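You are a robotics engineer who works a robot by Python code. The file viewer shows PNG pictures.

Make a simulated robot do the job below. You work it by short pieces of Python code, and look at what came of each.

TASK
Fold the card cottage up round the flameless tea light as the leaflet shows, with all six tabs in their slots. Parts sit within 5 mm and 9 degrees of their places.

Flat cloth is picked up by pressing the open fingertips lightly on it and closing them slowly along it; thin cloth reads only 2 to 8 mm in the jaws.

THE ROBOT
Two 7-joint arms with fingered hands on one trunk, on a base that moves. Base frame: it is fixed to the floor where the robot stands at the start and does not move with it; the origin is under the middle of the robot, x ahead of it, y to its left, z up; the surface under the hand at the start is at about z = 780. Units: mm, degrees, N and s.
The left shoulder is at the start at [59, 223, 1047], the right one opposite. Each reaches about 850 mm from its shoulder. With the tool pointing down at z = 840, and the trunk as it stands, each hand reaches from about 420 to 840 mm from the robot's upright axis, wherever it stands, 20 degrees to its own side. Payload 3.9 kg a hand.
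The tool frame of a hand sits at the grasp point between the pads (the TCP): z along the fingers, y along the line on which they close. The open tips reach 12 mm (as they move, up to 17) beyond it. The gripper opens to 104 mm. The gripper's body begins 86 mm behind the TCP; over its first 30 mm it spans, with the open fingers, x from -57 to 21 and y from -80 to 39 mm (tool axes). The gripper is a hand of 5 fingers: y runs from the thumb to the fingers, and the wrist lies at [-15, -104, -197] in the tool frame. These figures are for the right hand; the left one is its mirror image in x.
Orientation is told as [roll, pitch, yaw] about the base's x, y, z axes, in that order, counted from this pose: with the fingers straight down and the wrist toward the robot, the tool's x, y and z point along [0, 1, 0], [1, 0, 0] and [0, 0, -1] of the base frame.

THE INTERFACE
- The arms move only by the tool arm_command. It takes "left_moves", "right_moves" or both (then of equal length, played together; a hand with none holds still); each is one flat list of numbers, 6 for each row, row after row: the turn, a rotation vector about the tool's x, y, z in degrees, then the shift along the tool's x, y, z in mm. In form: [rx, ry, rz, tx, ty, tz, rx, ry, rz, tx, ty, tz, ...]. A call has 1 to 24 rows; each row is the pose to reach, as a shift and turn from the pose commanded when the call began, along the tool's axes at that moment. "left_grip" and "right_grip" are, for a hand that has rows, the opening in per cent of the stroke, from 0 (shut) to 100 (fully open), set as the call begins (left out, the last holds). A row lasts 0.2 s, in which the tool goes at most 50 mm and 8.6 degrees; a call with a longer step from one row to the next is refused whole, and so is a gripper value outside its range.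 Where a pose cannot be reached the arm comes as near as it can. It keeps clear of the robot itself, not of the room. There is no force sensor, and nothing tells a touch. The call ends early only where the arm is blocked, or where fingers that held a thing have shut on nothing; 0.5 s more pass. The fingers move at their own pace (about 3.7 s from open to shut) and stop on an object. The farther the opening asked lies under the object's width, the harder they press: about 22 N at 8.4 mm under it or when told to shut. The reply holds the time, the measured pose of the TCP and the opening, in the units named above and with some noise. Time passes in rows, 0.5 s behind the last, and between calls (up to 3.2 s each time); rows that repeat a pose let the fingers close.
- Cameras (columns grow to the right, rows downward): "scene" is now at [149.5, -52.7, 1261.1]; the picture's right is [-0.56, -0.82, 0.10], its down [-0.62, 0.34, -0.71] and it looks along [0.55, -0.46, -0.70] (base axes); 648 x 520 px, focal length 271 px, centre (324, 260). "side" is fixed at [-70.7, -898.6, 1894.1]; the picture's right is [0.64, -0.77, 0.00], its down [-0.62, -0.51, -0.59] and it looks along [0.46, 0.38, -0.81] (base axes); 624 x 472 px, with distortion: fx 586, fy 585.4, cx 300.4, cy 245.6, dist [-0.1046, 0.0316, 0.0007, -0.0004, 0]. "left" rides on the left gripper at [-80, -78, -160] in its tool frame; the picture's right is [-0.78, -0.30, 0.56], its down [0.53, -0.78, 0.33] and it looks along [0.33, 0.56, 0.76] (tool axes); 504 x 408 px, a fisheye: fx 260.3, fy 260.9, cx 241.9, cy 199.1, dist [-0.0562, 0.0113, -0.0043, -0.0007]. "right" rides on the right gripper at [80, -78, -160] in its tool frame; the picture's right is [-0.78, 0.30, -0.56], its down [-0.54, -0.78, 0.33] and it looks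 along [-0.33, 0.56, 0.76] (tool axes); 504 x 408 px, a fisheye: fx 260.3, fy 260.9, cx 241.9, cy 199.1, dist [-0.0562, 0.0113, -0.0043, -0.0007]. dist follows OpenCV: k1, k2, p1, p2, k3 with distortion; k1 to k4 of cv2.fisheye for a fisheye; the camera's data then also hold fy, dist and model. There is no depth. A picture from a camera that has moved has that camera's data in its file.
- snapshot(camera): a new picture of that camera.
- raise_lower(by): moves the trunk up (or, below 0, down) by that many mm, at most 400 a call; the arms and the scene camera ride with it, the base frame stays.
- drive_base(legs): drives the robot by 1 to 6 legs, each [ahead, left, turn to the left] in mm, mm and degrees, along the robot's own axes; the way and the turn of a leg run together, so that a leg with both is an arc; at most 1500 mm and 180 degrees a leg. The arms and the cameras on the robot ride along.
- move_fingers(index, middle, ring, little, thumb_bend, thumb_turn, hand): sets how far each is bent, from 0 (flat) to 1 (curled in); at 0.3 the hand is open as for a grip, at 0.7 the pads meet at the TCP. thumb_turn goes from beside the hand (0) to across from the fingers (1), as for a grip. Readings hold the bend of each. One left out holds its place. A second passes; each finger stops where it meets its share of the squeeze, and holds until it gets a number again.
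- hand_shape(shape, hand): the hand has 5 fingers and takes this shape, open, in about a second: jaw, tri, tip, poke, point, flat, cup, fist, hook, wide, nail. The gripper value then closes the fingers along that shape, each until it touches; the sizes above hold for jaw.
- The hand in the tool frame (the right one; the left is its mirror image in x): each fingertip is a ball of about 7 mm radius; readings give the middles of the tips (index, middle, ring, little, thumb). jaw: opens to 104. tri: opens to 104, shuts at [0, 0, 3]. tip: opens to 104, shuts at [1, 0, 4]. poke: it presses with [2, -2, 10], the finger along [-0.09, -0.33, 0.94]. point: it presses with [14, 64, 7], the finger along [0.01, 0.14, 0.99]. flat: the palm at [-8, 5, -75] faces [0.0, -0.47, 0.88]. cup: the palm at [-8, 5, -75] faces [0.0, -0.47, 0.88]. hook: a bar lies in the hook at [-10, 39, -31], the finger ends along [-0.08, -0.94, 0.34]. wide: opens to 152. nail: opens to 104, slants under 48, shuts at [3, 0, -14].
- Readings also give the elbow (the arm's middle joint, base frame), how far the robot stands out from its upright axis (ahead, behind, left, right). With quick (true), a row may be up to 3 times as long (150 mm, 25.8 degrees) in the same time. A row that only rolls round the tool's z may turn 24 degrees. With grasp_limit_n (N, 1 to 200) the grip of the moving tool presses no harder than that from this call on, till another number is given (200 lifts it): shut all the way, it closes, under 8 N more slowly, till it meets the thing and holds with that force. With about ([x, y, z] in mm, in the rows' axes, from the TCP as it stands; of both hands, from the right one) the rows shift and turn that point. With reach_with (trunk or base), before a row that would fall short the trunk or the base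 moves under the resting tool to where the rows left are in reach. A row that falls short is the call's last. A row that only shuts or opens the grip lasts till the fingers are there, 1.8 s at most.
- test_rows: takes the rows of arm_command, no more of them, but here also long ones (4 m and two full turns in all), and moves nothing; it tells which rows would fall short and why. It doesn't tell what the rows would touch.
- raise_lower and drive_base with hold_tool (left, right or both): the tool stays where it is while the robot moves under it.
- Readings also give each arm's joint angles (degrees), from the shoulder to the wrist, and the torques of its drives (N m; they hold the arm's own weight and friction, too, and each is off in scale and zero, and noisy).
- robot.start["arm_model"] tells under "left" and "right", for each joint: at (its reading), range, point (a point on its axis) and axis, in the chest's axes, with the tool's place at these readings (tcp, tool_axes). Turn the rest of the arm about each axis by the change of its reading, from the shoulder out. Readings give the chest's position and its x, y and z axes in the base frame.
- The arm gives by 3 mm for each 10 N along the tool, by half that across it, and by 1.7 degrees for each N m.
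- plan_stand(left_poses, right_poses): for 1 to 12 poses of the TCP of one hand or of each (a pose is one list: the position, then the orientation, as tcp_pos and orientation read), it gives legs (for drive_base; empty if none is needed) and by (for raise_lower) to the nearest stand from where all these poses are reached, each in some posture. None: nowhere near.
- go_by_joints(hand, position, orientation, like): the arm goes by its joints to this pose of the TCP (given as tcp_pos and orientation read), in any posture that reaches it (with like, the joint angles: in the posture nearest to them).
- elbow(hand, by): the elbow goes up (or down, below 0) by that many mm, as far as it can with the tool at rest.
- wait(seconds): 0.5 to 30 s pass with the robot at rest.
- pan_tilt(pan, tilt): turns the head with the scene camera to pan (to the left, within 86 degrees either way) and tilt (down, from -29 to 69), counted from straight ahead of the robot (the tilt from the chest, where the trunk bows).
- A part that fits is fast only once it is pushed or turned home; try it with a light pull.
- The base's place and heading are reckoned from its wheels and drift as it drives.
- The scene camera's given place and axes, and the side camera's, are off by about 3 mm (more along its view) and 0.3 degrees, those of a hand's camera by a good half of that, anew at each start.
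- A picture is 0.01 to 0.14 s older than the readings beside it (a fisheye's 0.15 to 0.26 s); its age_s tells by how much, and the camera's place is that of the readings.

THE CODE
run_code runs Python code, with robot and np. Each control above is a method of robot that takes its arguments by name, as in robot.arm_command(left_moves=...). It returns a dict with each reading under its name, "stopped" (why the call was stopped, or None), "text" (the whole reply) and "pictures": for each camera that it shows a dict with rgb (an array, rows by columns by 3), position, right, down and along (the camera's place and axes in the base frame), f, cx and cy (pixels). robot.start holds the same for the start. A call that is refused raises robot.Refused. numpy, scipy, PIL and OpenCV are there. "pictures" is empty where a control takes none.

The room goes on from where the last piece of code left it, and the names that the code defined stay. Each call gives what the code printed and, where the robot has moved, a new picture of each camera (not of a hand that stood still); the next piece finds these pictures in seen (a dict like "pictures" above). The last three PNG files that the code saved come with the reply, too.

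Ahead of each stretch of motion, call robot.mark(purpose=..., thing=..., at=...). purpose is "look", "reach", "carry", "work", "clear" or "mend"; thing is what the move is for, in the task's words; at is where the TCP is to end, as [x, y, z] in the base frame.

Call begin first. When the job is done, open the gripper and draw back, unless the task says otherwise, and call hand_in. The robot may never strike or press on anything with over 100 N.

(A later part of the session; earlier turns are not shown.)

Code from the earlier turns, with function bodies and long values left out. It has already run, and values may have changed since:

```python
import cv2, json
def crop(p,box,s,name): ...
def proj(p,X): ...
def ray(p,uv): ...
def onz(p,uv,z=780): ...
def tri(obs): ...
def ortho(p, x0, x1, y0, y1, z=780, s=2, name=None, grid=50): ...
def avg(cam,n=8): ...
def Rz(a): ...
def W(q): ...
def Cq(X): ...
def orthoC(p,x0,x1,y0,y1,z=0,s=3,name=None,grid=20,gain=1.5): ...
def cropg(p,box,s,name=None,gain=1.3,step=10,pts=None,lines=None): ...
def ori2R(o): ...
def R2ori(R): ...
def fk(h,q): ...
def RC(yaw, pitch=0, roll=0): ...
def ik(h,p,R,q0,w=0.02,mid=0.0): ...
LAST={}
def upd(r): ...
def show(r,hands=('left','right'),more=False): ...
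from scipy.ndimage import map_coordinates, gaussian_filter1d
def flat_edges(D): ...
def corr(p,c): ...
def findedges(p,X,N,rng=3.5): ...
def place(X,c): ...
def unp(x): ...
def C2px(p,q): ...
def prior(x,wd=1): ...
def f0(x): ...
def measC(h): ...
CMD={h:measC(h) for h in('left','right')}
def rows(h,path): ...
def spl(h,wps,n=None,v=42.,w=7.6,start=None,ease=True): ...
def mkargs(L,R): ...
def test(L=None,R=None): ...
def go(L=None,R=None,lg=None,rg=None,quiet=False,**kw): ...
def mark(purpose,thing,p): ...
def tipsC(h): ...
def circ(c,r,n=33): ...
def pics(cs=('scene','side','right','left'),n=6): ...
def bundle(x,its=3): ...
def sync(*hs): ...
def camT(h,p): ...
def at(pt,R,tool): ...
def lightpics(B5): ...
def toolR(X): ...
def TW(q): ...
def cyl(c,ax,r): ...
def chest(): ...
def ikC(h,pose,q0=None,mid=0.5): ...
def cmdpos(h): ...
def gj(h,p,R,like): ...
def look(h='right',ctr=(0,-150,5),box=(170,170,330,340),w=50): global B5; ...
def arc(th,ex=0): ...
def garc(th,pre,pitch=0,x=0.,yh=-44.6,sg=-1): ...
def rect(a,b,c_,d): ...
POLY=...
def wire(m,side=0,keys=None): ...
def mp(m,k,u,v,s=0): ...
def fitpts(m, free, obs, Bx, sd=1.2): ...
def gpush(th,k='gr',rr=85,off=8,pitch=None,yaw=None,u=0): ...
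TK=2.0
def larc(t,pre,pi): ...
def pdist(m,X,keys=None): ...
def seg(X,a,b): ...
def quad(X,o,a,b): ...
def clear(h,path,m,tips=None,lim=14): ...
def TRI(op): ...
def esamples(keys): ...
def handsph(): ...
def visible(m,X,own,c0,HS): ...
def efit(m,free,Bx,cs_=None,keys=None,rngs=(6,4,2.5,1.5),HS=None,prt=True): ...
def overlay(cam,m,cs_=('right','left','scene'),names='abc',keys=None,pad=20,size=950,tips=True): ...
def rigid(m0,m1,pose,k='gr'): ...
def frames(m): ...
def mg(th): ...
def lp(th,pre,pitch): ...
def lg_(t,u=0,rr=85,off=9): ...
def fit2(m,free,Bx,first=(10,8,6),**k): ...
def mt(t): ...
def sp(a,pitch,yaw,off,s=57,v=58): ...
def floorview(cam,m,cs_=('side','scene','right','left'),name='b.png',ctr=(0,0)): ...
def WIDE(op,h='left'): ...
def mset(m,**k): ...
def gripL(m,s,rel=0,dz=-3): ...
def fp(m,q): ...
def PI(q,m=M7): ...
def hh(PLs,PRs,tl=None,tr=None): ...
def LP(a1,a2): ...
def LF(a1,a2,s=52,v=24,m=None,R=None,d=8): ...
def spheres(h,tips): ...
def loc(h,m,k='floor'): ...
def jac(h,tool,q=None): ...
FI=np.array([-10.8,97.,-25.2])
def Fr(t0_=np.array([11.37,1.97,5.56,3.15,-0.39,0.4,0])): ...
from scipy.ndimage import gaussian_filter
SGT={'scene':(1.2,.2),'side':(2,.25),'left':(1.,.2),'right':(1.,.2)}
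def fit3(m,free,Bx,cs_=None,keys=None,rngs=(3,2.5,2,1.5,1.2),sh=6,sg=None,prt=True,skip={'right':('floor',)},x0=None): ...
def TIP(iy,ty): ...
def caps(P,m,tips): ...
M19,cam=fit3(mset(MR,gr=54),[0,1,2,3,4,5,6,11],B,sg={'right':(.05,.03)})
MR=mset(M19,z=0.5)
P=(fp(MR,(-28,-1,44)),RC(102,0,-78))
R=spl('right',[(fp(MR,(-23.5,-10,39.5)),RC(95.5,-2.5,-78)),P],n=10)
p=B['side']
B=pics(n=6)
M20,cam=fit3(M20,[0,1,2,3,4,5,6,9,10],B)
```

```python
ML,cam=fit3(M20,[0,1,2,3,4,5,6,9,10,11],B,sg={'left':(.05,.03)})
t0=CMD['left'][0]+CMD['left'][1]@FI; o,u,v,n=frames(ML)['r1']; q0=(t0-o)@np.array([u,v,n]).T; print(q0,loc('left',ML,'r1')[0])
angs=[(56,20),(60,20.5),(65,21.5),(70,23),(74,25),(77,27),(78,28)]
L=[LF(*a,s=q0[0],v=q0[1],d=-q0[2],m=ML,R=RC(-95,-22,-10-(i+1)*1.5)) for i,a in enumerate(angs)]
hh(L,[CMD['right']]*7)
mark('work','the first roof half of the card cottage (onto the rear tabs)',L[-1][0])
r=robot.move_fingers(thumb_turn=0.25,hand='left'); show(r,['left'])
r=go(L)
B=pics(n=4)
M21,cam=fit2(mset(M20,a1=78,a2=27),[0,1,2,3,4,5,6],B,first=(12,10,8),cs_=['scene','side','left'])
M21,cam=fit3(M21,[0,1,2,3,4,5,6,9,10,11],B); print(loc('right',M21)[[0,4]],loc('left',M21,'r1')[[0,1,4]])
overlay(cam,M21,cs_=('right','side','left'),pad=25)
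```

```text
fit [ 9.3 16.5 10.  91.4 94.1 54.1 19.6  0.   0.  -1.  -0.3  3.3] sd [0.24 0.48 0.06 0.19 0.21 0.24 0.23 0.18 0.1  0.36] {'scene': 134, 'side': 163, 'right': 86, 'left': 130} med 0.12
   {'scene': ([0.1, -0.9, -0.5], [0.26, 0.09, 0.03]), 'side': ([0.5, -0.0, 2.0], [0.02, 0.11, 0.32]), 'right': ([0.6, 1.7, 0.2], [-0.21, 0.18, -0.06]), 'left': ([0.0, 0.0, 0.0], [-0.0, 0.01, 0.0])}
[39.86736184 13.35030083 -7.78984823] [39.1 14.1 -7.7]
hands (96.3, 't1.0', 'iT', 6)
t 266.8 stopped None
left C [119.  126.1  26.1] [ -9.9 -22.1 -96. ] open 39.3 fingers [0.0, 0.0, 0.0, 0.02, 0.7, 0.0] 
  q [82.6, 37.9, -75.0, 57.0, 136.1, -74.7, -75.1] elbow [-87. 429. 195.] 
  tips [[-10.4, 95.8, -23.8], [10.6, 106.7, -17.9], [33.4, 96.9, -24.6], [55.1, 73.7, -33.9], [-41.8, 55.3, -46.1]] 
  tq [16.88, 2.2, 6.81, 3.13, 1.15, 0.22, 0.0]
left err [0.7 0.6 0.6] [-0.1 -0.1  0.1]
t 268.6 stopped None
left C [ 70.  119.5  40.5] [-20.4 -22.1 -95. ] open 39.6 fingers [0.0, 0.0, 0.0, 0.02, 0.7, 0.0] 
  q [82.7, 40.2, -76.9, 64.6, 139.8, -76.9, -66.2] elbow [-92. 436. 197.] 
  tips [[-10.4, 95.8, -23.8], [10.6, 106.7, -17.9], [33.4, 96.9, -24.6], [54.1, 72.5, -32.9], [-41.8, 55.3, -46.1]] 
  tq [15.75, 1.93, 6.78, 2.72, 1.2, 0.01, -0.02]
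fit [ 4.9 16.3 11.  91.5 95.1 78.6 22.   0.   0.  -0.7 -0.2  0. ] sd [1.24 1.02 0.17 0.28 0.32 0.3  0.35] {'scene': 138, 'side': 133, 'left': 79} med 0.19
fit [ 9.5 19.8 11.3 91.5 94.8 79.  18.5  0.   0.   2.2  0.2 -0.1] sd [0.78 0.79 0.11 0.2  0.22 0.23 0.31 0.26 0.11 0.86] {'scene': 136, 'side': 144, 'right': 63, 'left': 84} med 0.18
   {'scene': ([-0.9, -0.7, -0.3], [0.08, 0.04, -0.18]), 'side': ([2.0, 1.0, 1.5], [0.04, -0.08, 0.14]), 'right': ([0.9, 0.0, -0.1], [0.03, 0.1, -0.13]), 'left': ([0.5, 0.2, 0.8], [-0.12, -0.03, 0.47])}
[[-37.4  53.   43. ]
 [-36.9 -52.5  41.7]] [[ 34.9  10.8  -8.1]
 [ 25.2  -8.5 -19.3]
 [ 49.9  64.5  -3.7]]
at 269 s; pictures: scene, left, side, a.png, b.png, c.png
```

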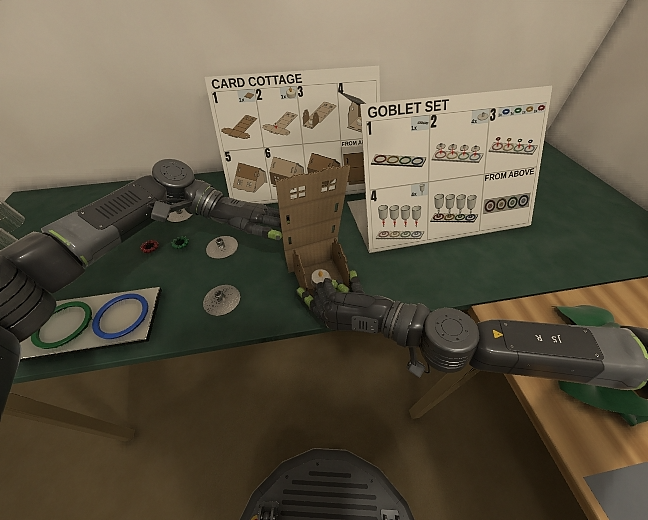

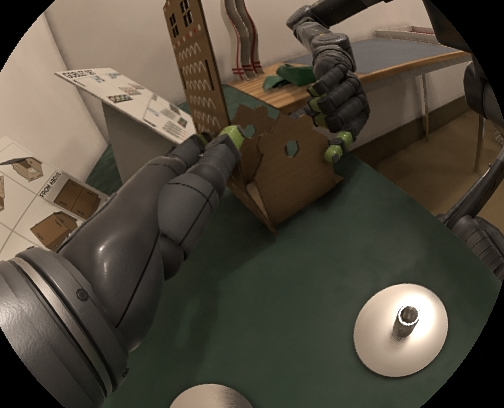

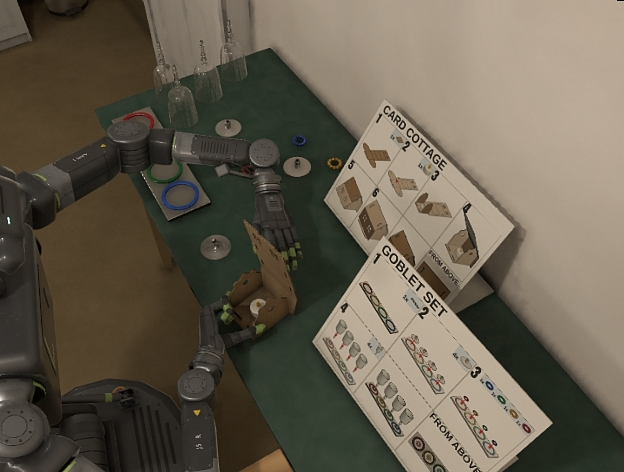

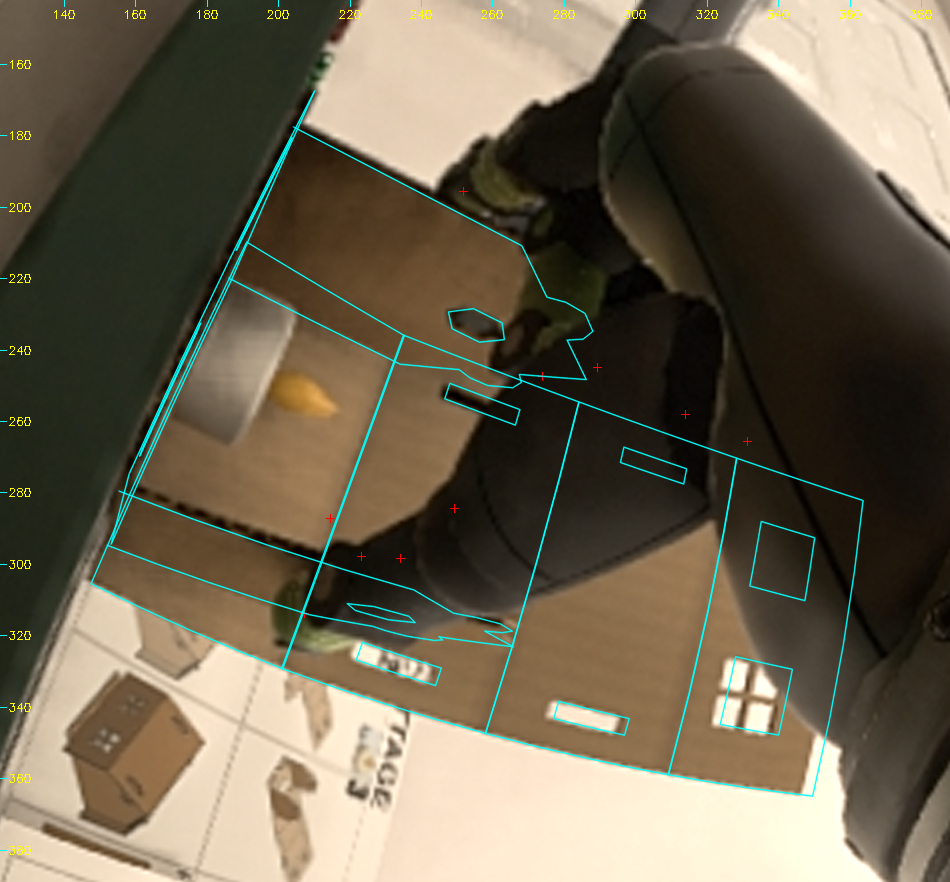

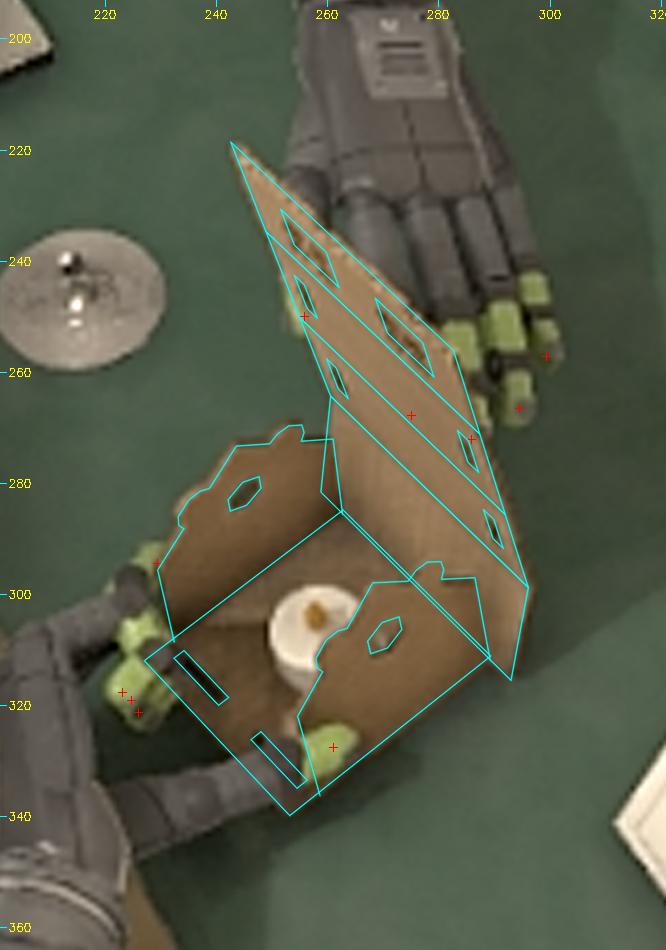

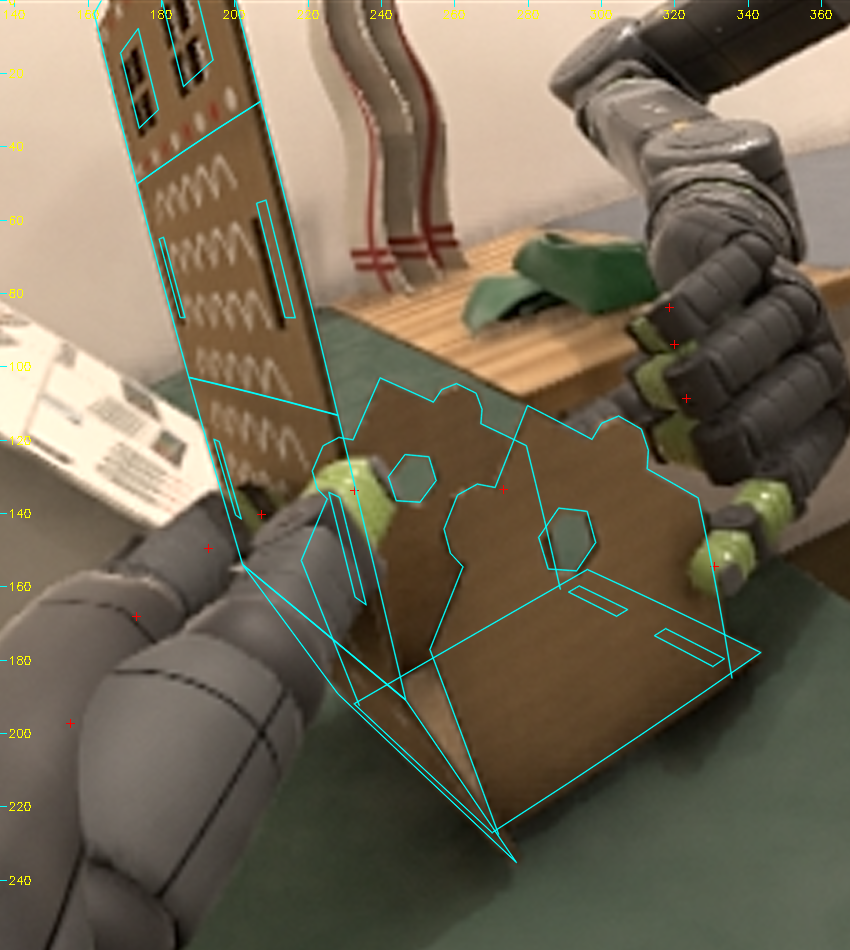

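```python
B=pics(n=6)
for init in(mset(M21,a2=19,tilt=1),mset(M21,a2=21,tilt=0,a1=78.5,x=6,y=18)):
    M21,cam=fit3(init,[0,1,2,3,4,5,6,7,8,9,10],B,rngs=(5,4,3,2.5,2,1.5,1.2)); print(loc('right',M21)[[0,4]].tolist(),loc('left',M21,'r1')[[0,1,4]].tolist())
overlay(cam,M21,cs_=('right','left'),pad=25)
```

```text
fit [ 7.3 21.  10.9 91.9 94.7 79.3 17.8  1.1 -1.3  1.9  0.3 -0.1] sd [0.75 0.79 0.11 0.19 0.22 0.28 0.49 0.43 0.49 0.23 0.11] {'scene': 130, 'side': 149, 'right': 65, 'left': 87} med 0.19
   {'scene': ([-1.3, 0.2, -0.8], [-0.11, 0.04, -0.21]), 'side': ([1.2, 1.2, 1.3], [0.03, -0.13, 0.4]), 'right': ([0.1, 0.8, 0.3], [0.42, 0.22, -0.04]), 'left': ([0.6, 0.1, 0.8], [-0.07, 0.32, 0.57])}
[[-36.2, 51.2, 42.9], [-34.8, -54.3, 41.8]] [[35.2, 9.9, -9.6], [25.6, -9.3, -21.1], [50.1, 63.5, -4.5]]
fit [ 7.7 18.8 11.3 91.5 94.7 79.  18.   0.9 -0.9  2.3  0.2 -0.1] sd [0.75 0.79 0.11 0.2  0.22 0.27 0.48 0.42 0.47 0.23 0.11] {'scene': 136, 'side': 145, 'right': 65, 'left': 86} med 0.19
   {'scene': ([-0.7, -0.4, -1.0], [0.03, 0.14, -0.17]), 'side': ([2.3, 0.9, 1.2], [-0.03, -0.14, 0.2]), 'right': ([-0.6, 0.2, 0.8], [0.01, -0.07, -0.07]), 'left': ([1.2, -0.5, 0.8], [-0.03, 0.03, 0.52])}
[[-35.5, 53.6, 43.0], [-34.8, -51.9, 41.6]] [[34.7, 11.5, -9.7], [25.0, -7.8, -21.0], [49.7, 65.1, -5.0]]
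at 269 s; pictures: a.png, b.png
```

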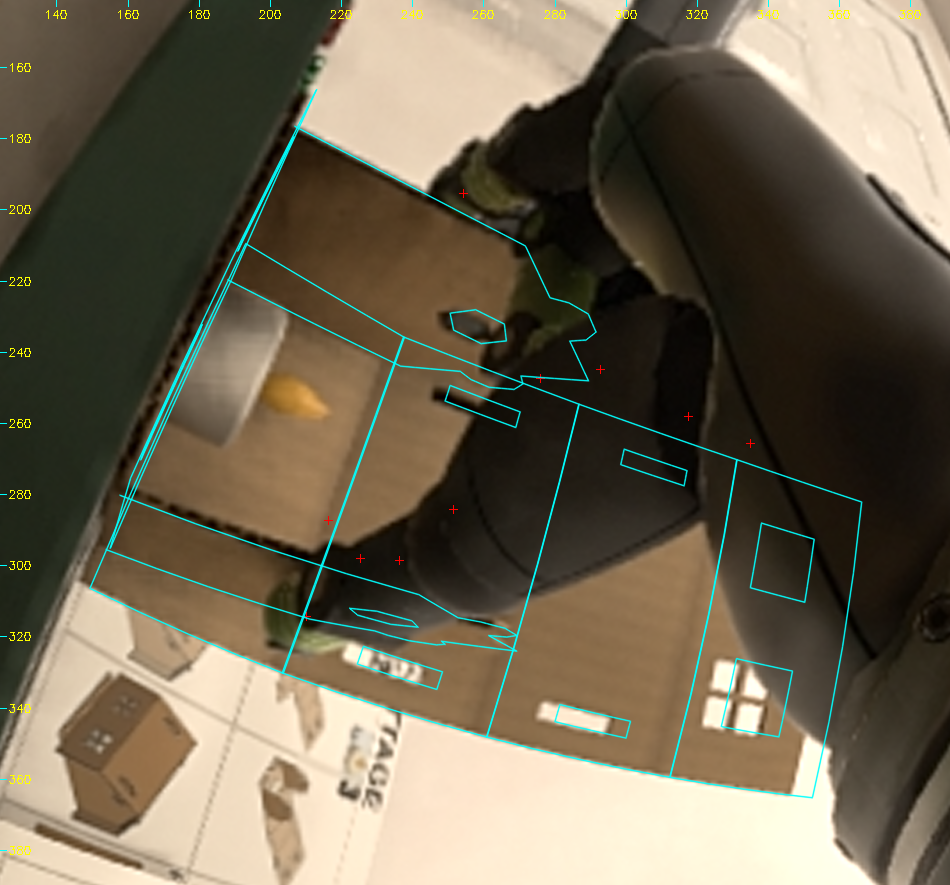

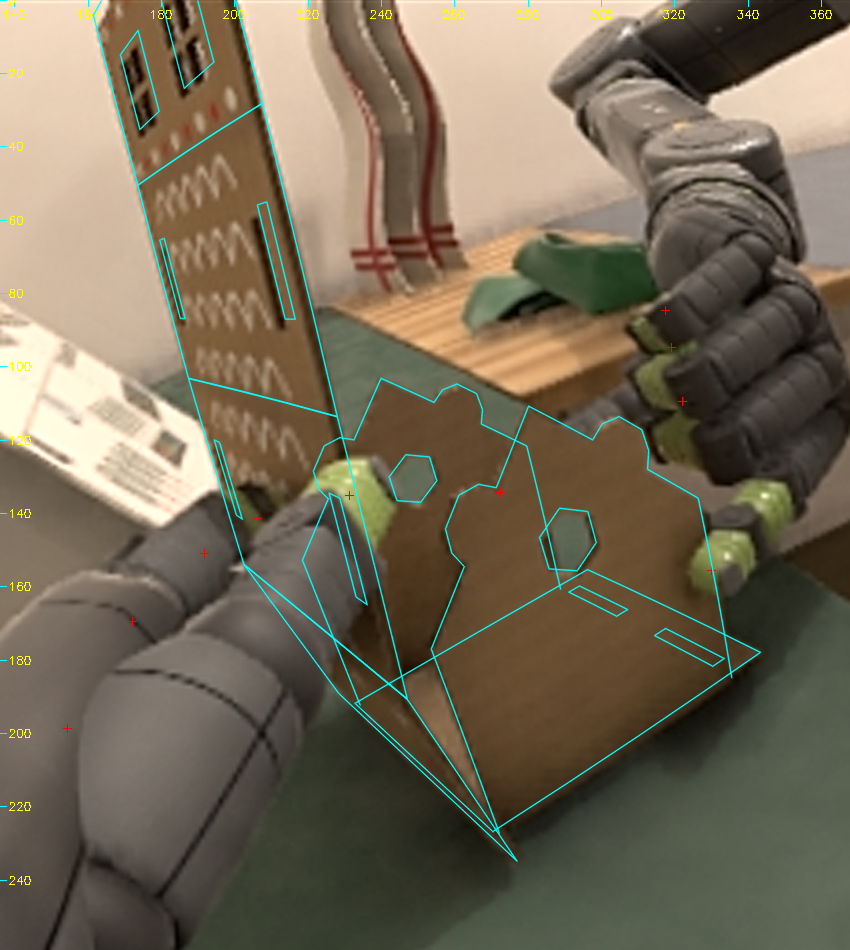

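```python
def esamp2(keys,step=6):
    E=[]
    for k in keys:
        for j,P_ in enumerate(POLY[k]):
            cnt=P_.astype(np.float32)
            for a,b in zip(P_,P_[1:]):
                Ln=np.linalg.norm(b-a); t=(b-a)/Ln; nn=np.array([t[1],-t[0]]); mid=(a+b)/2
                ins=cv2.pointPolygonTest(cnt,tuple(map(float,mid+.4*nn)),False)>0
                if ins==(j==0): nn=-nn
                if j==0:
                    if k in('gl','gr') and abs(mid[1])<1: continue
                    if k in('back','r1','r2') and abs(t[0])<.1: continue
                    if k=='front' and mid[0]<1: continue
                    if k=='floor' and mid[0]>-50: continue
                N_=max(2,int(Ln/step))
                for s in (np.arange(N_)+1)/(N_+1): E.append((k,*(a+(b-a)*s),*t,*nn))
    return E
def fit4(m,free,Bx,cs_=None,keys=None,rngs=(3.5,3,2.5,2,1.5,1.2),sh=5,sg=None,prt=True,skip={'right':('floor',)}):
    cs_=cs_ or list(Bx); m=np.array(m,float); E=esamp2(keys or list(POLY)); own=np.array([e[0] for e in E]); UV=np.array([e[1:] for e in E]); HS=handsph(); nf=len(free); sg={**SGT,**(sg or {})}
    ks=list(POLY); oi=np.array([ks.index(k) for k in own])
    def pts(mm):
        F=frames(mm); A=np.array([F[k] for k in ks])[oi]; return A[:,0]+UV[:,:1]*A[:,1]+UV[:,1:2]*A[:,2],UV[:,2:3]*A[:,1]+UV[:,3:4]*A[:,2],A[:,3],UV[:,4:5]*A[:,1]+UV[:,5:6]*A[:,2]
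    x_=np.r_[m[free],np.zeros(6*len(cs_))]; S=np.concatenate([np.repeat(sg[c],3) for c in cs_])
    def un(x_): mm=m.copy(); mm[free]=x_[:nf]; return mm,{c:corr(Bx[c],x_[nf+6*i:nf+6*i+6]) for i,c in enumerate(cs_)}
    G={c:60*np.log(Bx[c]['rgbf'][...,0]*.7+Bx[c]['rgbf'][...,1]*.3+12) for c in cs_}
    def samp(mm,c,p):
        X,T,N,O=pts(mm); c0=Cq(p['position']); sd_=np.sign(((c0-X)*N).sum(1))[:,None]; Xs=X+sd_*N*TK/2; Xb=X-sd_*N*TK/2; im=p['rgbf']
        u=proj(p,W(Xs)); t=proj(p,W(Xs+T))-u; sc_=np.linalg.norm(t,axis=1); t/=sc_[:,None]; n=np.c_[t[:,1],-t[:,0]]; fo=((proj(p,W(Xs+O))-u)*n).sum(1); n*=np.sign(fo)[:,None]
        th=np.maximum(((proj(p,W(Xb))-u)*n).sum(1),0)
        ok=(sc_>.15)&(abs(fo)>.06)&visible(mm,Xs,own,c0,HS)&(u[:,0]>4)&(u[:,1]>4)&(u[:,0]<im.shape[1]-4)&(u[:,1]<im.shape[0]-4)&~np.isin(own,skip.get(c,()))
        return u,t,n,ok,sd_,th
    off={}
    for c in cs_:
        u,t,n,ok,_,th=samp(m,c,Bx[c]); u=u[ok]; n=n[ok]; th=th[ok]; off[c]=np.zeros(2)
        if sh and ok.sum()>10:
            gx=gaussian_filter(G[c],.8,order=(0,1)); gy=gaussian_filter(G[c],.8,order=(1,0)); k=sh*(1 if c in('left','right') else .6)
            D=np.stack(np.meshgrid(np.arange(-k,k+.01,.5),np.arange(-k,k+.01,.5)),-1).reshape(-1,2)
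            gg=lambda q:map_coordinates(gx,[q[...,1],q[...,0]],order=1)*n[:,0]+map_coordinates(gy,[q[...,1],q[...,0]],order=1)*n[:,1]
            g=np.maximum(np.maximum(-gg(u[None]+D[:,None]),gg((u+th[:,None]*n)[None]+D[:,None])),0); wd=1/np.sqrt((abs(n@n.T)>.95).sum(1))
            off[c]=D[(np.sqrt(g)*wd).mean(1).argmax()]
    for it,rng in enumerate(rngs):
        mm,cam=un(x_); ob={}
        for c in cs_:
            u,t,n,ok,sd_,th=samp(mm,c,cam[c])
            if it==0: u=u+off[c]
            rg=rng*(1 if c in('left','right') else .65); ss=np.arange(-rg-2,rg+2.01,.1); res=[]
            for pol,u0 in((-1,u),(1,u+th[:,None]*n)):
                pr=0
                for tt in(-.8,0,.8):
                    q=(u0+tt*t)[:,None]+ss[None,:,None]*n[:,None]; pr=pr+map_coordinates(G[c],[q[...,1],q[...,0]],order=1,mode='nearest')/3
                lin=np.exp(pr/60); g=pol*gaussian_filter1d(lin,5,axis=1,order=1)*600/lin.mean(1,keepdims=True); pk=np.zeros_like(g,bool); pk[:,20:-20]=((g>=np.roll(g,1,1))&(g>=np.roll(g,-1,1)))[:,20:-20]
                g2=g*pk*np.exp(-.5*(ss/(rg*.9))**2); i=g2.argmax(1); res.append((g2.max(1),u0+ss[i][:,None]*n))
            b=res[1][0]>res[0][0]; ob[c]=(np.where(b[:,None],res[1][1],res[0][1]),n,ok&(np.maximum(res[0][0],res[1][0])>5),sd_*np.where(b&(th>0),-1,1)[:,None])
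        def f(x_):
            mm,cam=un(x_); X,T,N,_=pts(mm); return np.concatenate([((proj(cam[c],W((X+s*N*TK/2)[ok]))-q[ok])*n[ok]).sum(1)/.5 for c,(q,n,ok,s) in ob.items() if ok.any()])
        r0=f(x_); J=np.array([(f(x_+np.eye(len(x_))[j]*.02)-r0)/.02 for j in range(len(x_))]).T; Pw=np.r_[np.ones(nf)/10,1/S]; xp=np.r_[m[free],np.zeros(6*len(cs_))]; dx=np.zeros(len(x_))
        for k in range(25):
            wt=1/(1+((r0+J@dx)/max(1,rng*(1-k/20)))**2); H=J.T@(J*wt[:,None])+np.diag(Pw**2); dx=-np.linalg.solve(H,J.T@(wt*r0)+Pw**2*(x_-xp))
        x_=x_+dx
    mm,cam=un(x_)
    if prt:
        print('fit',mm.round(1).tolist(),'sd',np.sqrt(np.diag(np.linalg.inv(H)))[:nf].round(2),{c:int(o[2].sum()) for c,o in ob.items()},'med',round(np.median(abs(f(x_)))*.5,2))
        if prt>1: print('  ',{c:(x_[nf+6*i:nf+6*i+3].round(1).tolist(),x_[nf+6*i+3:nf+6*i+6].round(2).tolist()) for i,c in enumerate(cs_)})
    return mm,cam
for init in(M21,mset(M21,a2=21,tilt=0,a1=78.5,x=6,y=18,a3=0,a4=0)):
    M21,cam=fit4(init,[0,1,2,3,4,5,6,7,8,9,10],B,prt=2,rngs=(5,4,3,2.5,2,1.5,1.2)); print(loc('right',M21)[[0,4]].tolist(),loc('left',M21,'r1')[[0,1,4]].tolist())
overlay(cam,M21,cs_=('right','left'),pad=25)
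```

```text
fit [9.8, 19.2, 10.8, 90.6, 93.7, 77.9, 19.8, 1.0, -0.4, 1.8, 0.3, -0.1] sd [0.73 0.74 0.1  0.14 0.17 0.24 0.42 0.41 0.42 0.18 0.1 ] {'scene': 230, 'side': 227, 'right': 89, 'left': 141} med 0.18
   {'scene': ([-0.6, -0.7, 0.2], [0.12, 0.07, -0.06]), 'side': ([3.7, -1.1, -0.8], [-0.06, -0.06, 0.52]), 'right': ([0.7, 0.1, -1.0], [-0.17, 0.12, -0.15]), 'left': ([0.4, -0.1, -0.7], [-0.13, -0.37, 0.67])}
[[-38.5, 53.4, 43.0], [-37.0, -52.1, 41.9]] [[36.3, 12.2, -6.1], [26.6, -7.0, -17.6], [51.3, 65.8, -1.1]]
fit [9.8, 19.3, 10.8, 90.6, 93.7, 77.9, 19.8, 0.9, -0.3, 1.8, 0.4, -0.1] sd [0.73 0.74 0.1  0.14 0.17 0.24 0.42 0.41 0.42 0.18 0.1 ] {'scene': 230, 'side': 227, 'right': 89, 'left': 142} med 0.18
   {'scene': ([-0.6, -0.7, 0.2], [0.11, 0.06, -0.05]), 'side': ([3.6, -1.1, -0.6], [-0.06, -0.06, 0.52]), 'right': ([0.7, 0.1, -1.0], [-0.17, 0.13, -0.14]), 'left': ([0.4, -0.1, -0.7], [-0.12, -0.37, 0.67])}
[[-38.5, 53.4, 43.0], [-37.0, -52.1, 41.9]] [[36.3, 12.2, -6.1], [26.6, -7.0, -17.6], [51.3, 65.8, -1.2]]
at 269 s; pictures: a.png, b.png
```

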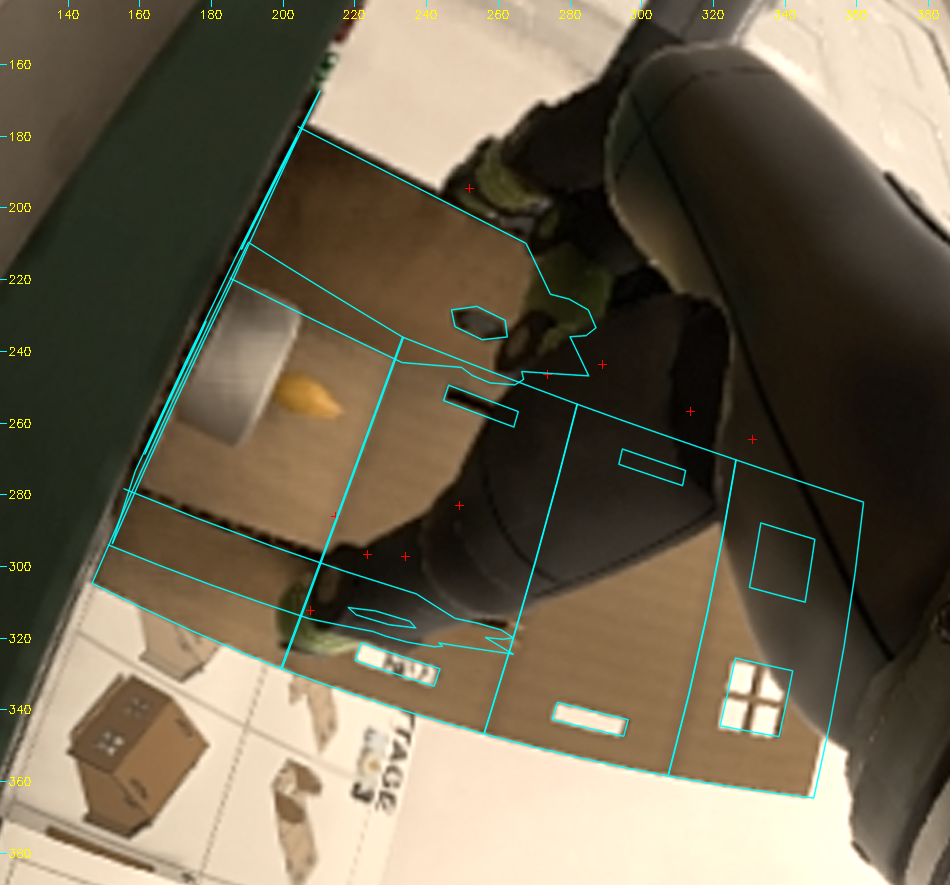

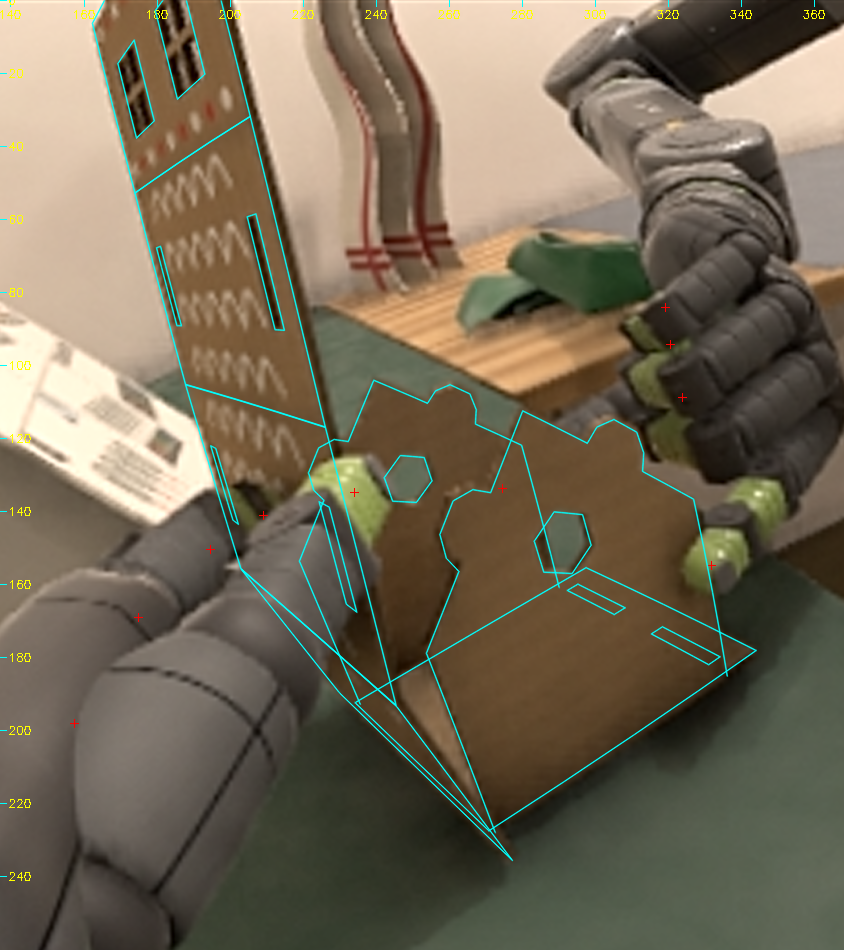

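```python
def Lpath(m,targets,rolls,ds=0):
    t0=CMD['left'][0]+CMD['left'][1]@FI; o,u,v,n=frames(m)['r1']; q0=(t0-o)@np.array([u,v,n]).T
    return [LF(a,b,s=q0[0]+ds*(i+1)/len(targets),v=q0[1],d=-q0[2],m=mset(m,tilt=t,x=m[0]-.75*(m[9]-t)),R=RC(-95,-22,ro)) for i,((a,b,t),ro) in enumerate(zip(targets,rolls))]
L=Lpath(M21,[(79,21,1.2),(81,23,.5),(83,25,0),(84,26,0),(84.3,26.3,0)],[-21,-22.5,-24,-25,-25])
hh(L,[CMD['right']]*7)
mark('work','the first roof half of the card cottage (onto the rear tabs)',L[-1][0])
r=go(L,quiet=True)
r=go(None,[CMD['right']],rg=97.7)
B=pics(n=6)
M22,cam=fit4(mset(M21,a1=85,a2=24,tilt=.5,x=8.5),[0,1,2,3,4,5,6,7,8,9,10],B,prt=2,rngs=(8,6,5,4,3,2.5,2,1.5,1.2)); print(loc('right',M22)[[0,4]].tolist(),loc('left',M22,'r1')[[0,1,4]].tolist())
overlay(cam,M22,cs_=('scene','side','left'),keys=['floor','gl','gr','back','r1'],pad=12)
```

```text
hands (86.4, 'iT', 'rP', 4)
left err [-0.1  1.7 -0.5] [0.  0.1 0.3]
right err [-0.8 -0.   0.4] [ 0.4  0.2 -0.2]
t 275.0 stopped None
right C [-32.3  11.5  45.9] [-77.9  -0.4 101.8] open 85.9 tip [0.38, 0.94, 0.96, 0.97, 0.38, 0.98] 
  q [73.4, 46.9, -95.4, 125.3, -26.7, -19.1, 7.9] elbow [-322. -398.  160.] 
  tips [[-0.5, 47.4, 5.5], [-8.7, -3.5, -49.5], [-25.0, -6.3, -56.5], [-35.9, -7.9, -62.5], [1.2, -52.3, 1.5]] 
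  tq [11.29, 0.76, 5.52, 3.48, -0.39, -0.12, -0.04]
fit [2.8, 18.1, 10.7, 96.6, 92.4, 84.7, 21.2, 0.5, -0.1, -0.9, 0.2, -0.1] sd [0.73 0.75 0.1  0.14 0.19 0.32 0.62 0.51 0.45 0.18 0.11] {'scene': 225, 'side': 151, 'right': 75, 'left': 114} med 0.15
   {'scene': ([-0.3, -0.4, 0.2], [-0.04, 0.06, -0.11]), 'side': ([0.5, 0.3, -0.1], [0.02, 0.01, 0.12]), 'right': ([-0.5, 0.3, -0.8], [0.0, 0.1, 0.06]), 'left': ([0.5, 0.7, -0.4], [-0.1, 0.1, 0.27])}
[[-31.9, 47.8, 44.7], [-34.2, -52.0, 43.5]] [[37.2, 13.4, -7.8], [23.8, -6.1, -16.9], [52.1, 66.5, -6.8]]
at 282 s; pictures: scene, right, left, side, a.png, b.png, c.png
```

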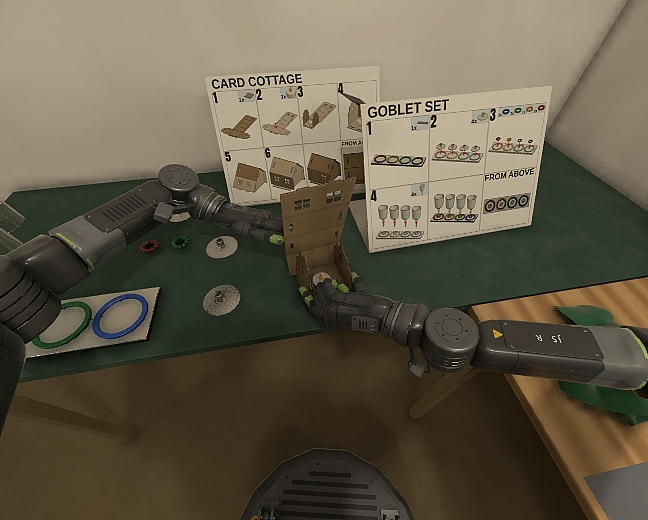

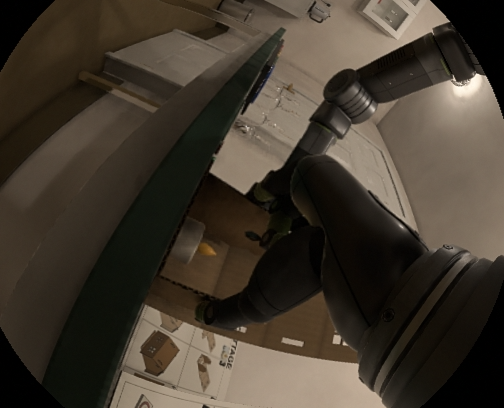

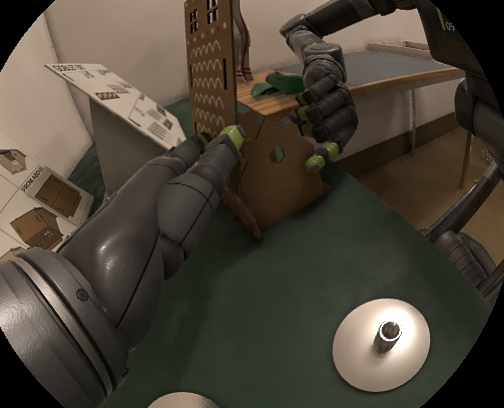

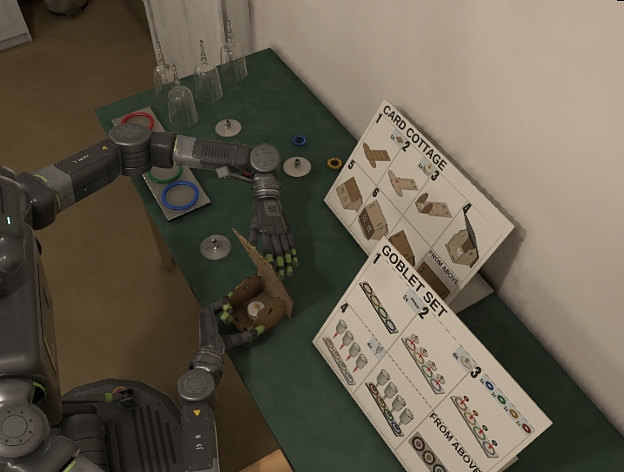

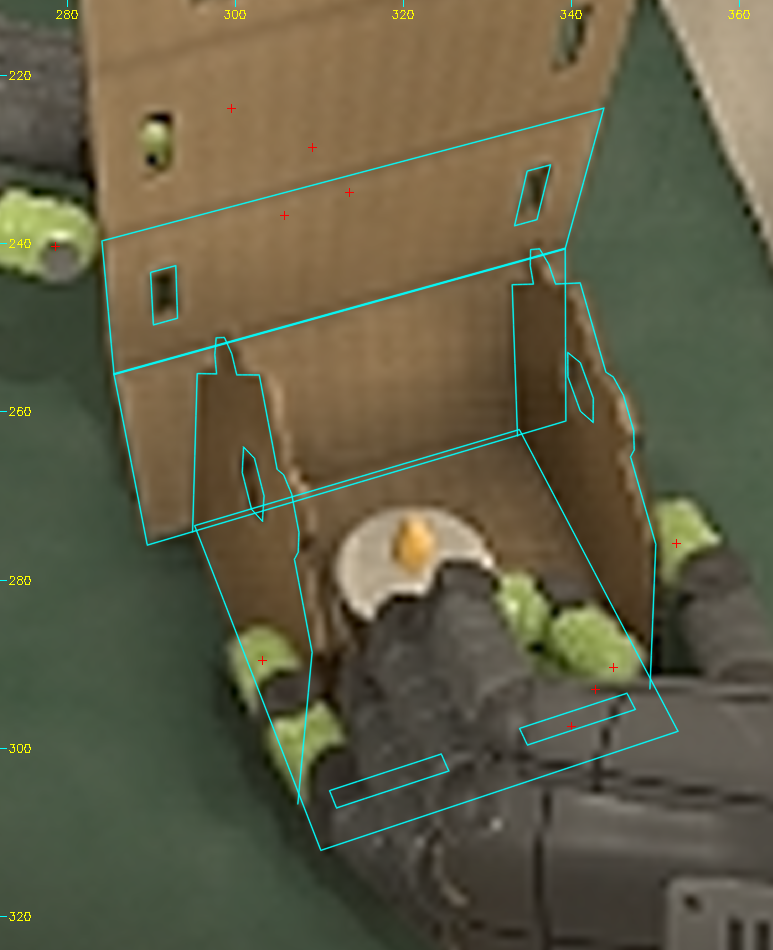

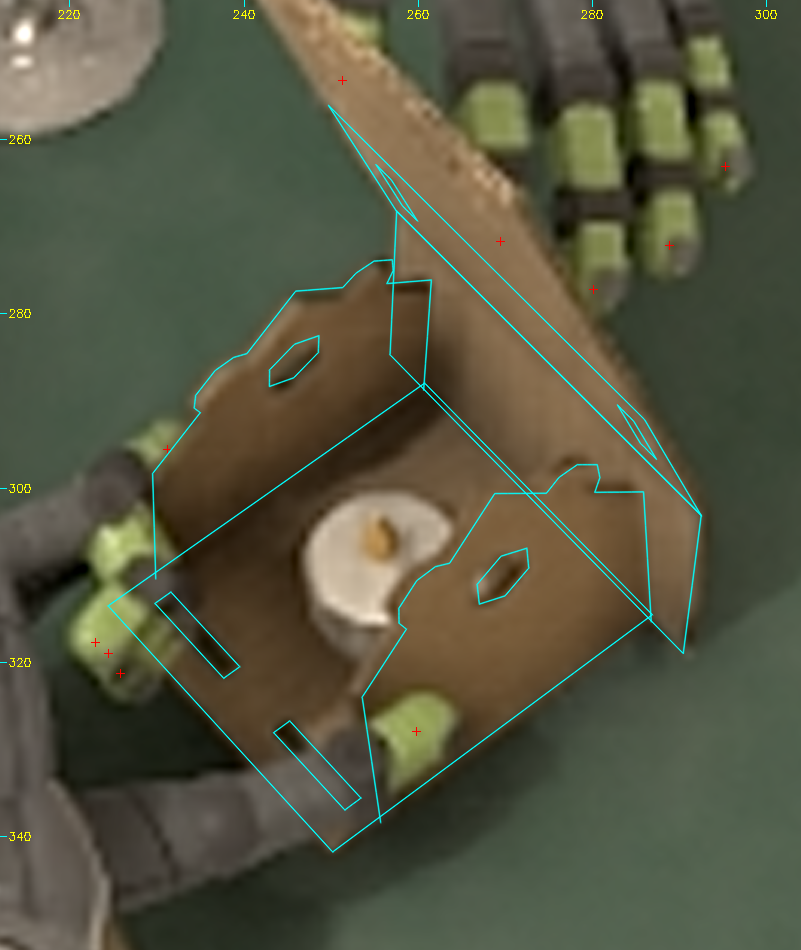

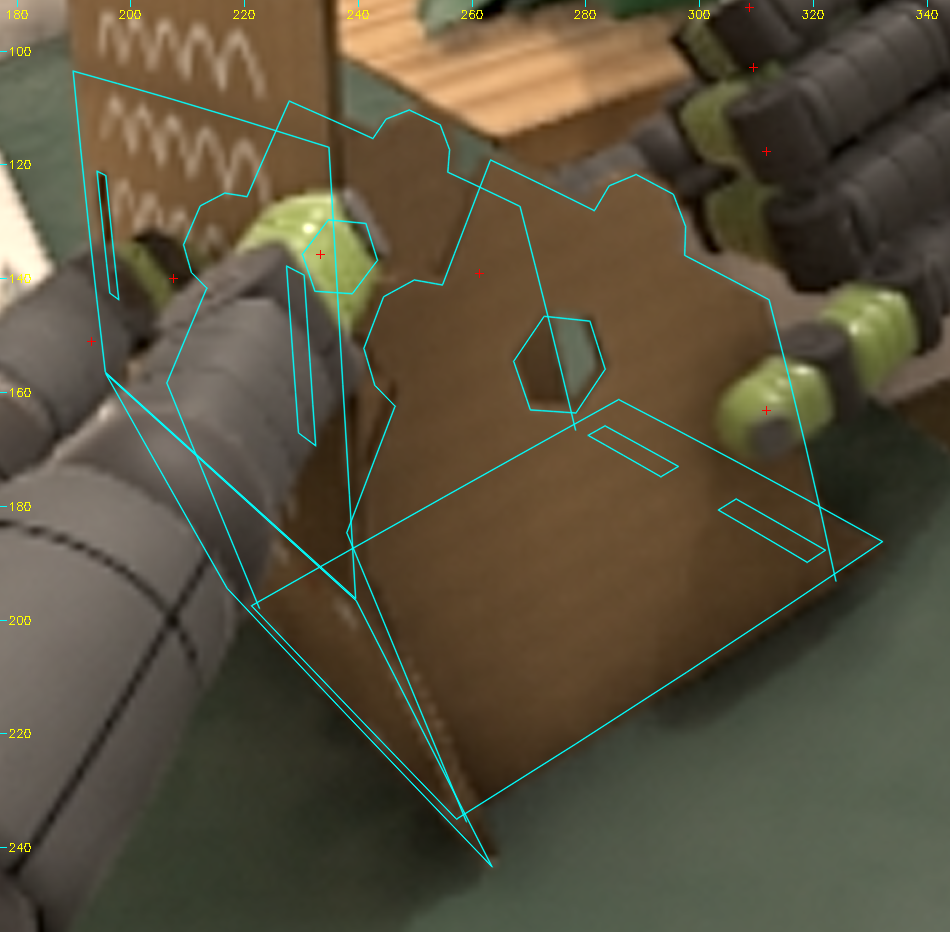

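```python
print(r['text'][:1500])
s_=robot.snapshot(camera='right'); print(s_['text'][:1200])
```

```text
time: 275.0
left_tcp_pos: [447.8, -345.7, 816.1]
left_orientation: [-25.0, -22.0, -114.6]
left_opening: 39.4
left_shape: fingers
left_bend: [0.0, 0.0, 0.0, 0.0, 0.7, 0.0]
left_fingertips: [[-11.4, 96.2, -25.0], [10.6, 106.7, -17.9], [33.4, 96.9, -24.6], [55.6, 75.8, -35.3], [-41.8, 55.3, -46.1]]
left_joint angles: [81.8, 39.6, -77.0, 64.6, 140.8, -79.0, -64.0]
left_joint torques: [16.63, 1.88, 7.09, 2.78, 1.15, 0.06, 0.0]
left_elbow: [420.3, 2.3, 968.0]
right_tcp_pos: [329.9, -416.7, 825.9]
right_orientation: [-77.9, -0.4, 81.8]
right_opening: 85.9
right_shape: tip
right_bend: [0.38, 0.94, 0.96, 0.97, 0.38, 0.98]
right_fingertips: [[-0.5, 47.4, 5.5], [-8.7, -3.5, -49.5], [-25.0, -6.3, -56.5], [-35.9, -7.9, -62.5], [1.2, -52.3, 1.5]]
right_joint angles: [73.4, 46.9, -95.4, 125.3, -26.7, -19.1, 7.9]
right_joint torques: [11.29, 0.76, 5.52, 3.48, -0.39, -0.12, -0.04]
right_elbow: [-82.7, -702.6, 939.9]
right joints allow a turn about the tool's z of: [80.0, -90.0]
trunk travel left (down, up): [-172.0, 219.0]
robot x, y, heading: [-66.6, -178.2, -32.8]
stands out: [645.0, 424.0, 487.0, 514.0]
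chest position: [-49.3, -193.0, 1054.3]
chest axes: [[0.8288, -0.5321, -0.173], [0.5402, 0.8416, -0.0003], [0.1458, -0.0932, 0.9849]]
head pan, tilt: [3.1, 40.1]
taken
at 284 s; pictures: none, as the robot has not moved
```

```python
mark('work','the two gables of the card cottage (line up with the slots)',CMD['right'][0])
r=go(None,[CMD['right']],rg=100)
def meas(m,n=4,free=[0,1,2,3,4,5,6,9,10],ov=None,rngs=(8,6,5,4,3,2.5,2,1.5,1.2),**k):
    global B,cam
    B=pics(n=n); m,cam=fit4(m,free,B,rngs=rngs,**k); print('R',loc('right',m)[[0,4]].tolist(),'L',loc('left',m,'r1')[[0,1,4]].tolist())
    if ov: overlay(cam,m,cs_=ov,keys=['floor','gl','gr','back','r1'],pad=12)
    return m
M23=meas(mset(M22,gl=93,gr=91,a3=0,a4=0),ov=('scene',))
```

```text
right err [-1.   0.1  0.5] [ 0.3  0.2 -0.2]
t 289.4 stopped None
right C [-32.5  11.7  46. ] [-77.9  -0.3 101.8] open 86.6 tip [0.37, 0.94, 0.96, 0.97, 0.38, 0.97] 
  q [73.5, 46.9, -95.4, 125.3, -26.7, -19.2, 7.9] elbow [-322. -398.  160.] 
  tips [[-0.5, 47.4, 5.5], [-8.7, -3.5, -49.5], [-25.0, -6.3, -56.5], [-35.9, -7.9, -62.5], [2.9, -54.0, 2.2]] 
  tq [11.23, 1.4, 5.78, 3.46, -0.43, -0.07, -0.03]
fit [-0.5, 16.2, 12.0, 96.1, 92.4, 81.5, 22.0, 0.0, 0.0, 0.0, 0.0, -0.1] sd [0.73 0.74 0.1  0.15 0.18 0.19 0.23 0.17 0.1 ] {'scene': 222, 'side': 183, 'right': 77, 'left': 127} med 0.19
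R [[-26.6, 49.6, 44.6], [-30.8, -51.7, 41.5]] L [[36.1, 13.2, -8.0], [23.0, -6.6, -16.9], [50.9, 66.4, -7.8]]
at 294 s; pictures: scene, side, a.png
```

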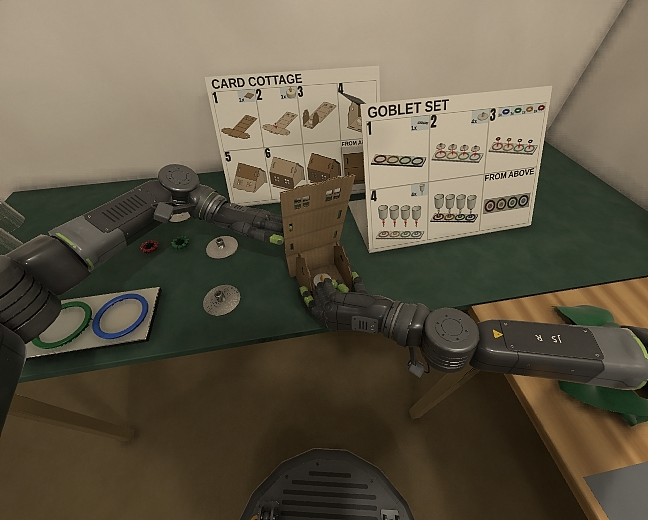

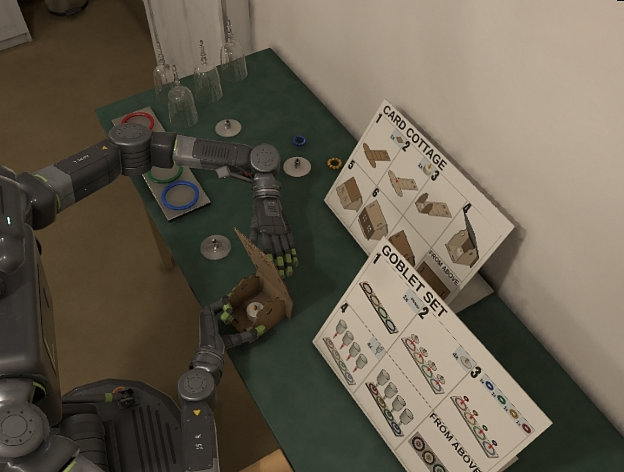

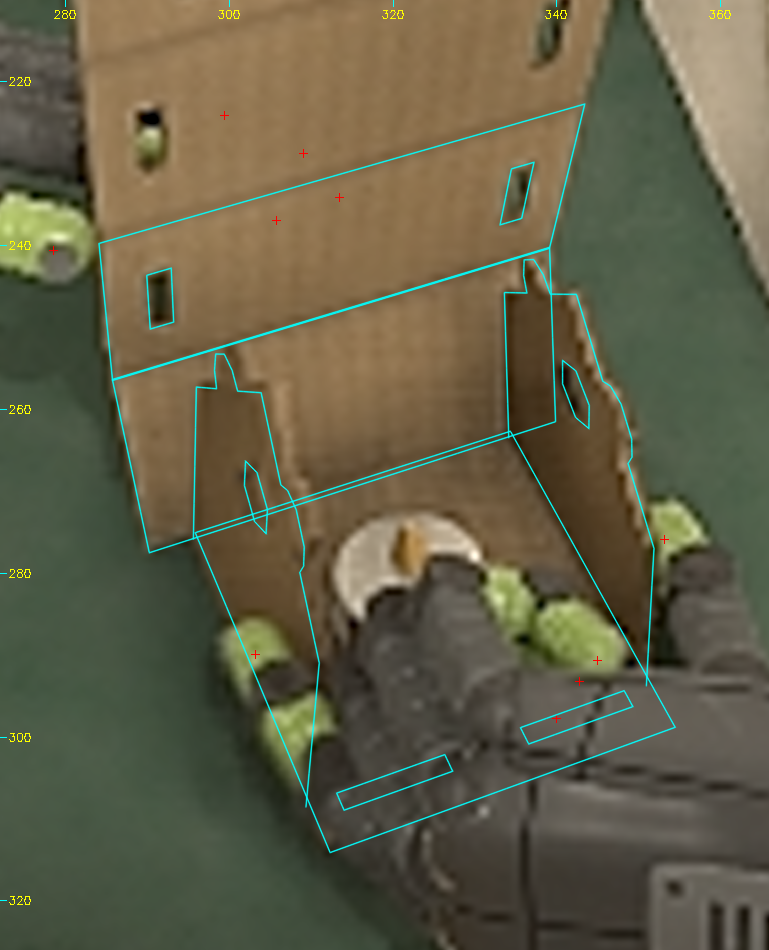

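```python
o,u,v,n=frames(mset(M23,tilt=0,roll=0))['floor']; p0,R_=CMD['right']
R=[(p0+2*v+.5*u,R_),(p0+4*v+1*u,R_)]
mark('work','the two gables of the card cottage (line up with the slots)',R[-1][0])
r=robot.move_fingers(thumb_bend=0.305,hand='right'); show(r,['right'])
r=go(None,R)
M24=meas(mset(M23,gl=91,gr=90,x=-1.5,a1=80.5),n=1,ov=('scene','right'))
```

```text
t 295.6 stopped None
right C [-32.3  11.5  45.9] [-77.9  -0.4 101.8] open 102.7 fingers [0.38, 0.94, 0.96, 0.97, 0.08, 0.97] 
  q [73.4, 46.9, -95.3, 125.3, -26.7, -19.1, 8.0] elbow [-322. -398.  160.] 
  tips [[0.1, 46.1, 6.3], [-8.7, -3.5, -49.5], [-25.0, -6.3, -56.5], [-35.9, -7.9, -62.5], [0.8, -71.5, -2.8]] 
  tq [10.82, 1.06, 5.91, 3.38, -0.47, -0.16, -0.03]
right err [-1.4 -0.4  1. ] [ 0.1  0.1 -0.3]
t 296.7 stopped None
right C [-32.7  15.2  46.5] [-77.9  -0.1 101.7] open 83.0 fingers [0.38, 0.94, 0.96, 0.97, 0.35, 0.96] 
  q [73.6, 46.1, -95.7, 125.4, -26.4, -20.1, 7.6] elbow [-319. -398.  158.] 
  tips [[0.1, 46.1, 6.3], [-8.7, -3.5, -49.5], [-25.0, -6.3, -56.5], [-35.9, -7.9, -62.5], [3.8, -51.1, 4.3]] 
  tq [11.54, 0.56, 5.45, 3.75, -0.32, -0.07, -0.02]
fit [2.4, 15.8, 14.5, 90.1, 91.8, 83.0, 22.1, 0.0, 0.0, -0.3, -0.0, -0.1] sd [0.73 0.79 0.11 0.14 0.28 0.2  0.24 0.18 0.11] {'scene': 204, 'side': 180, 'right': 80, 'left': 131} med 0.17
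R [[-26.0, 54.0, 44.5], [-33.5, -43.0, 41.0]] L [[35.4, 11.8, -6.9], [23.7, -8.4, -15.7], [50.9, 65.1, -10.3]]
at 297 s; pictures: scene, right, side, a.png, b.png
```

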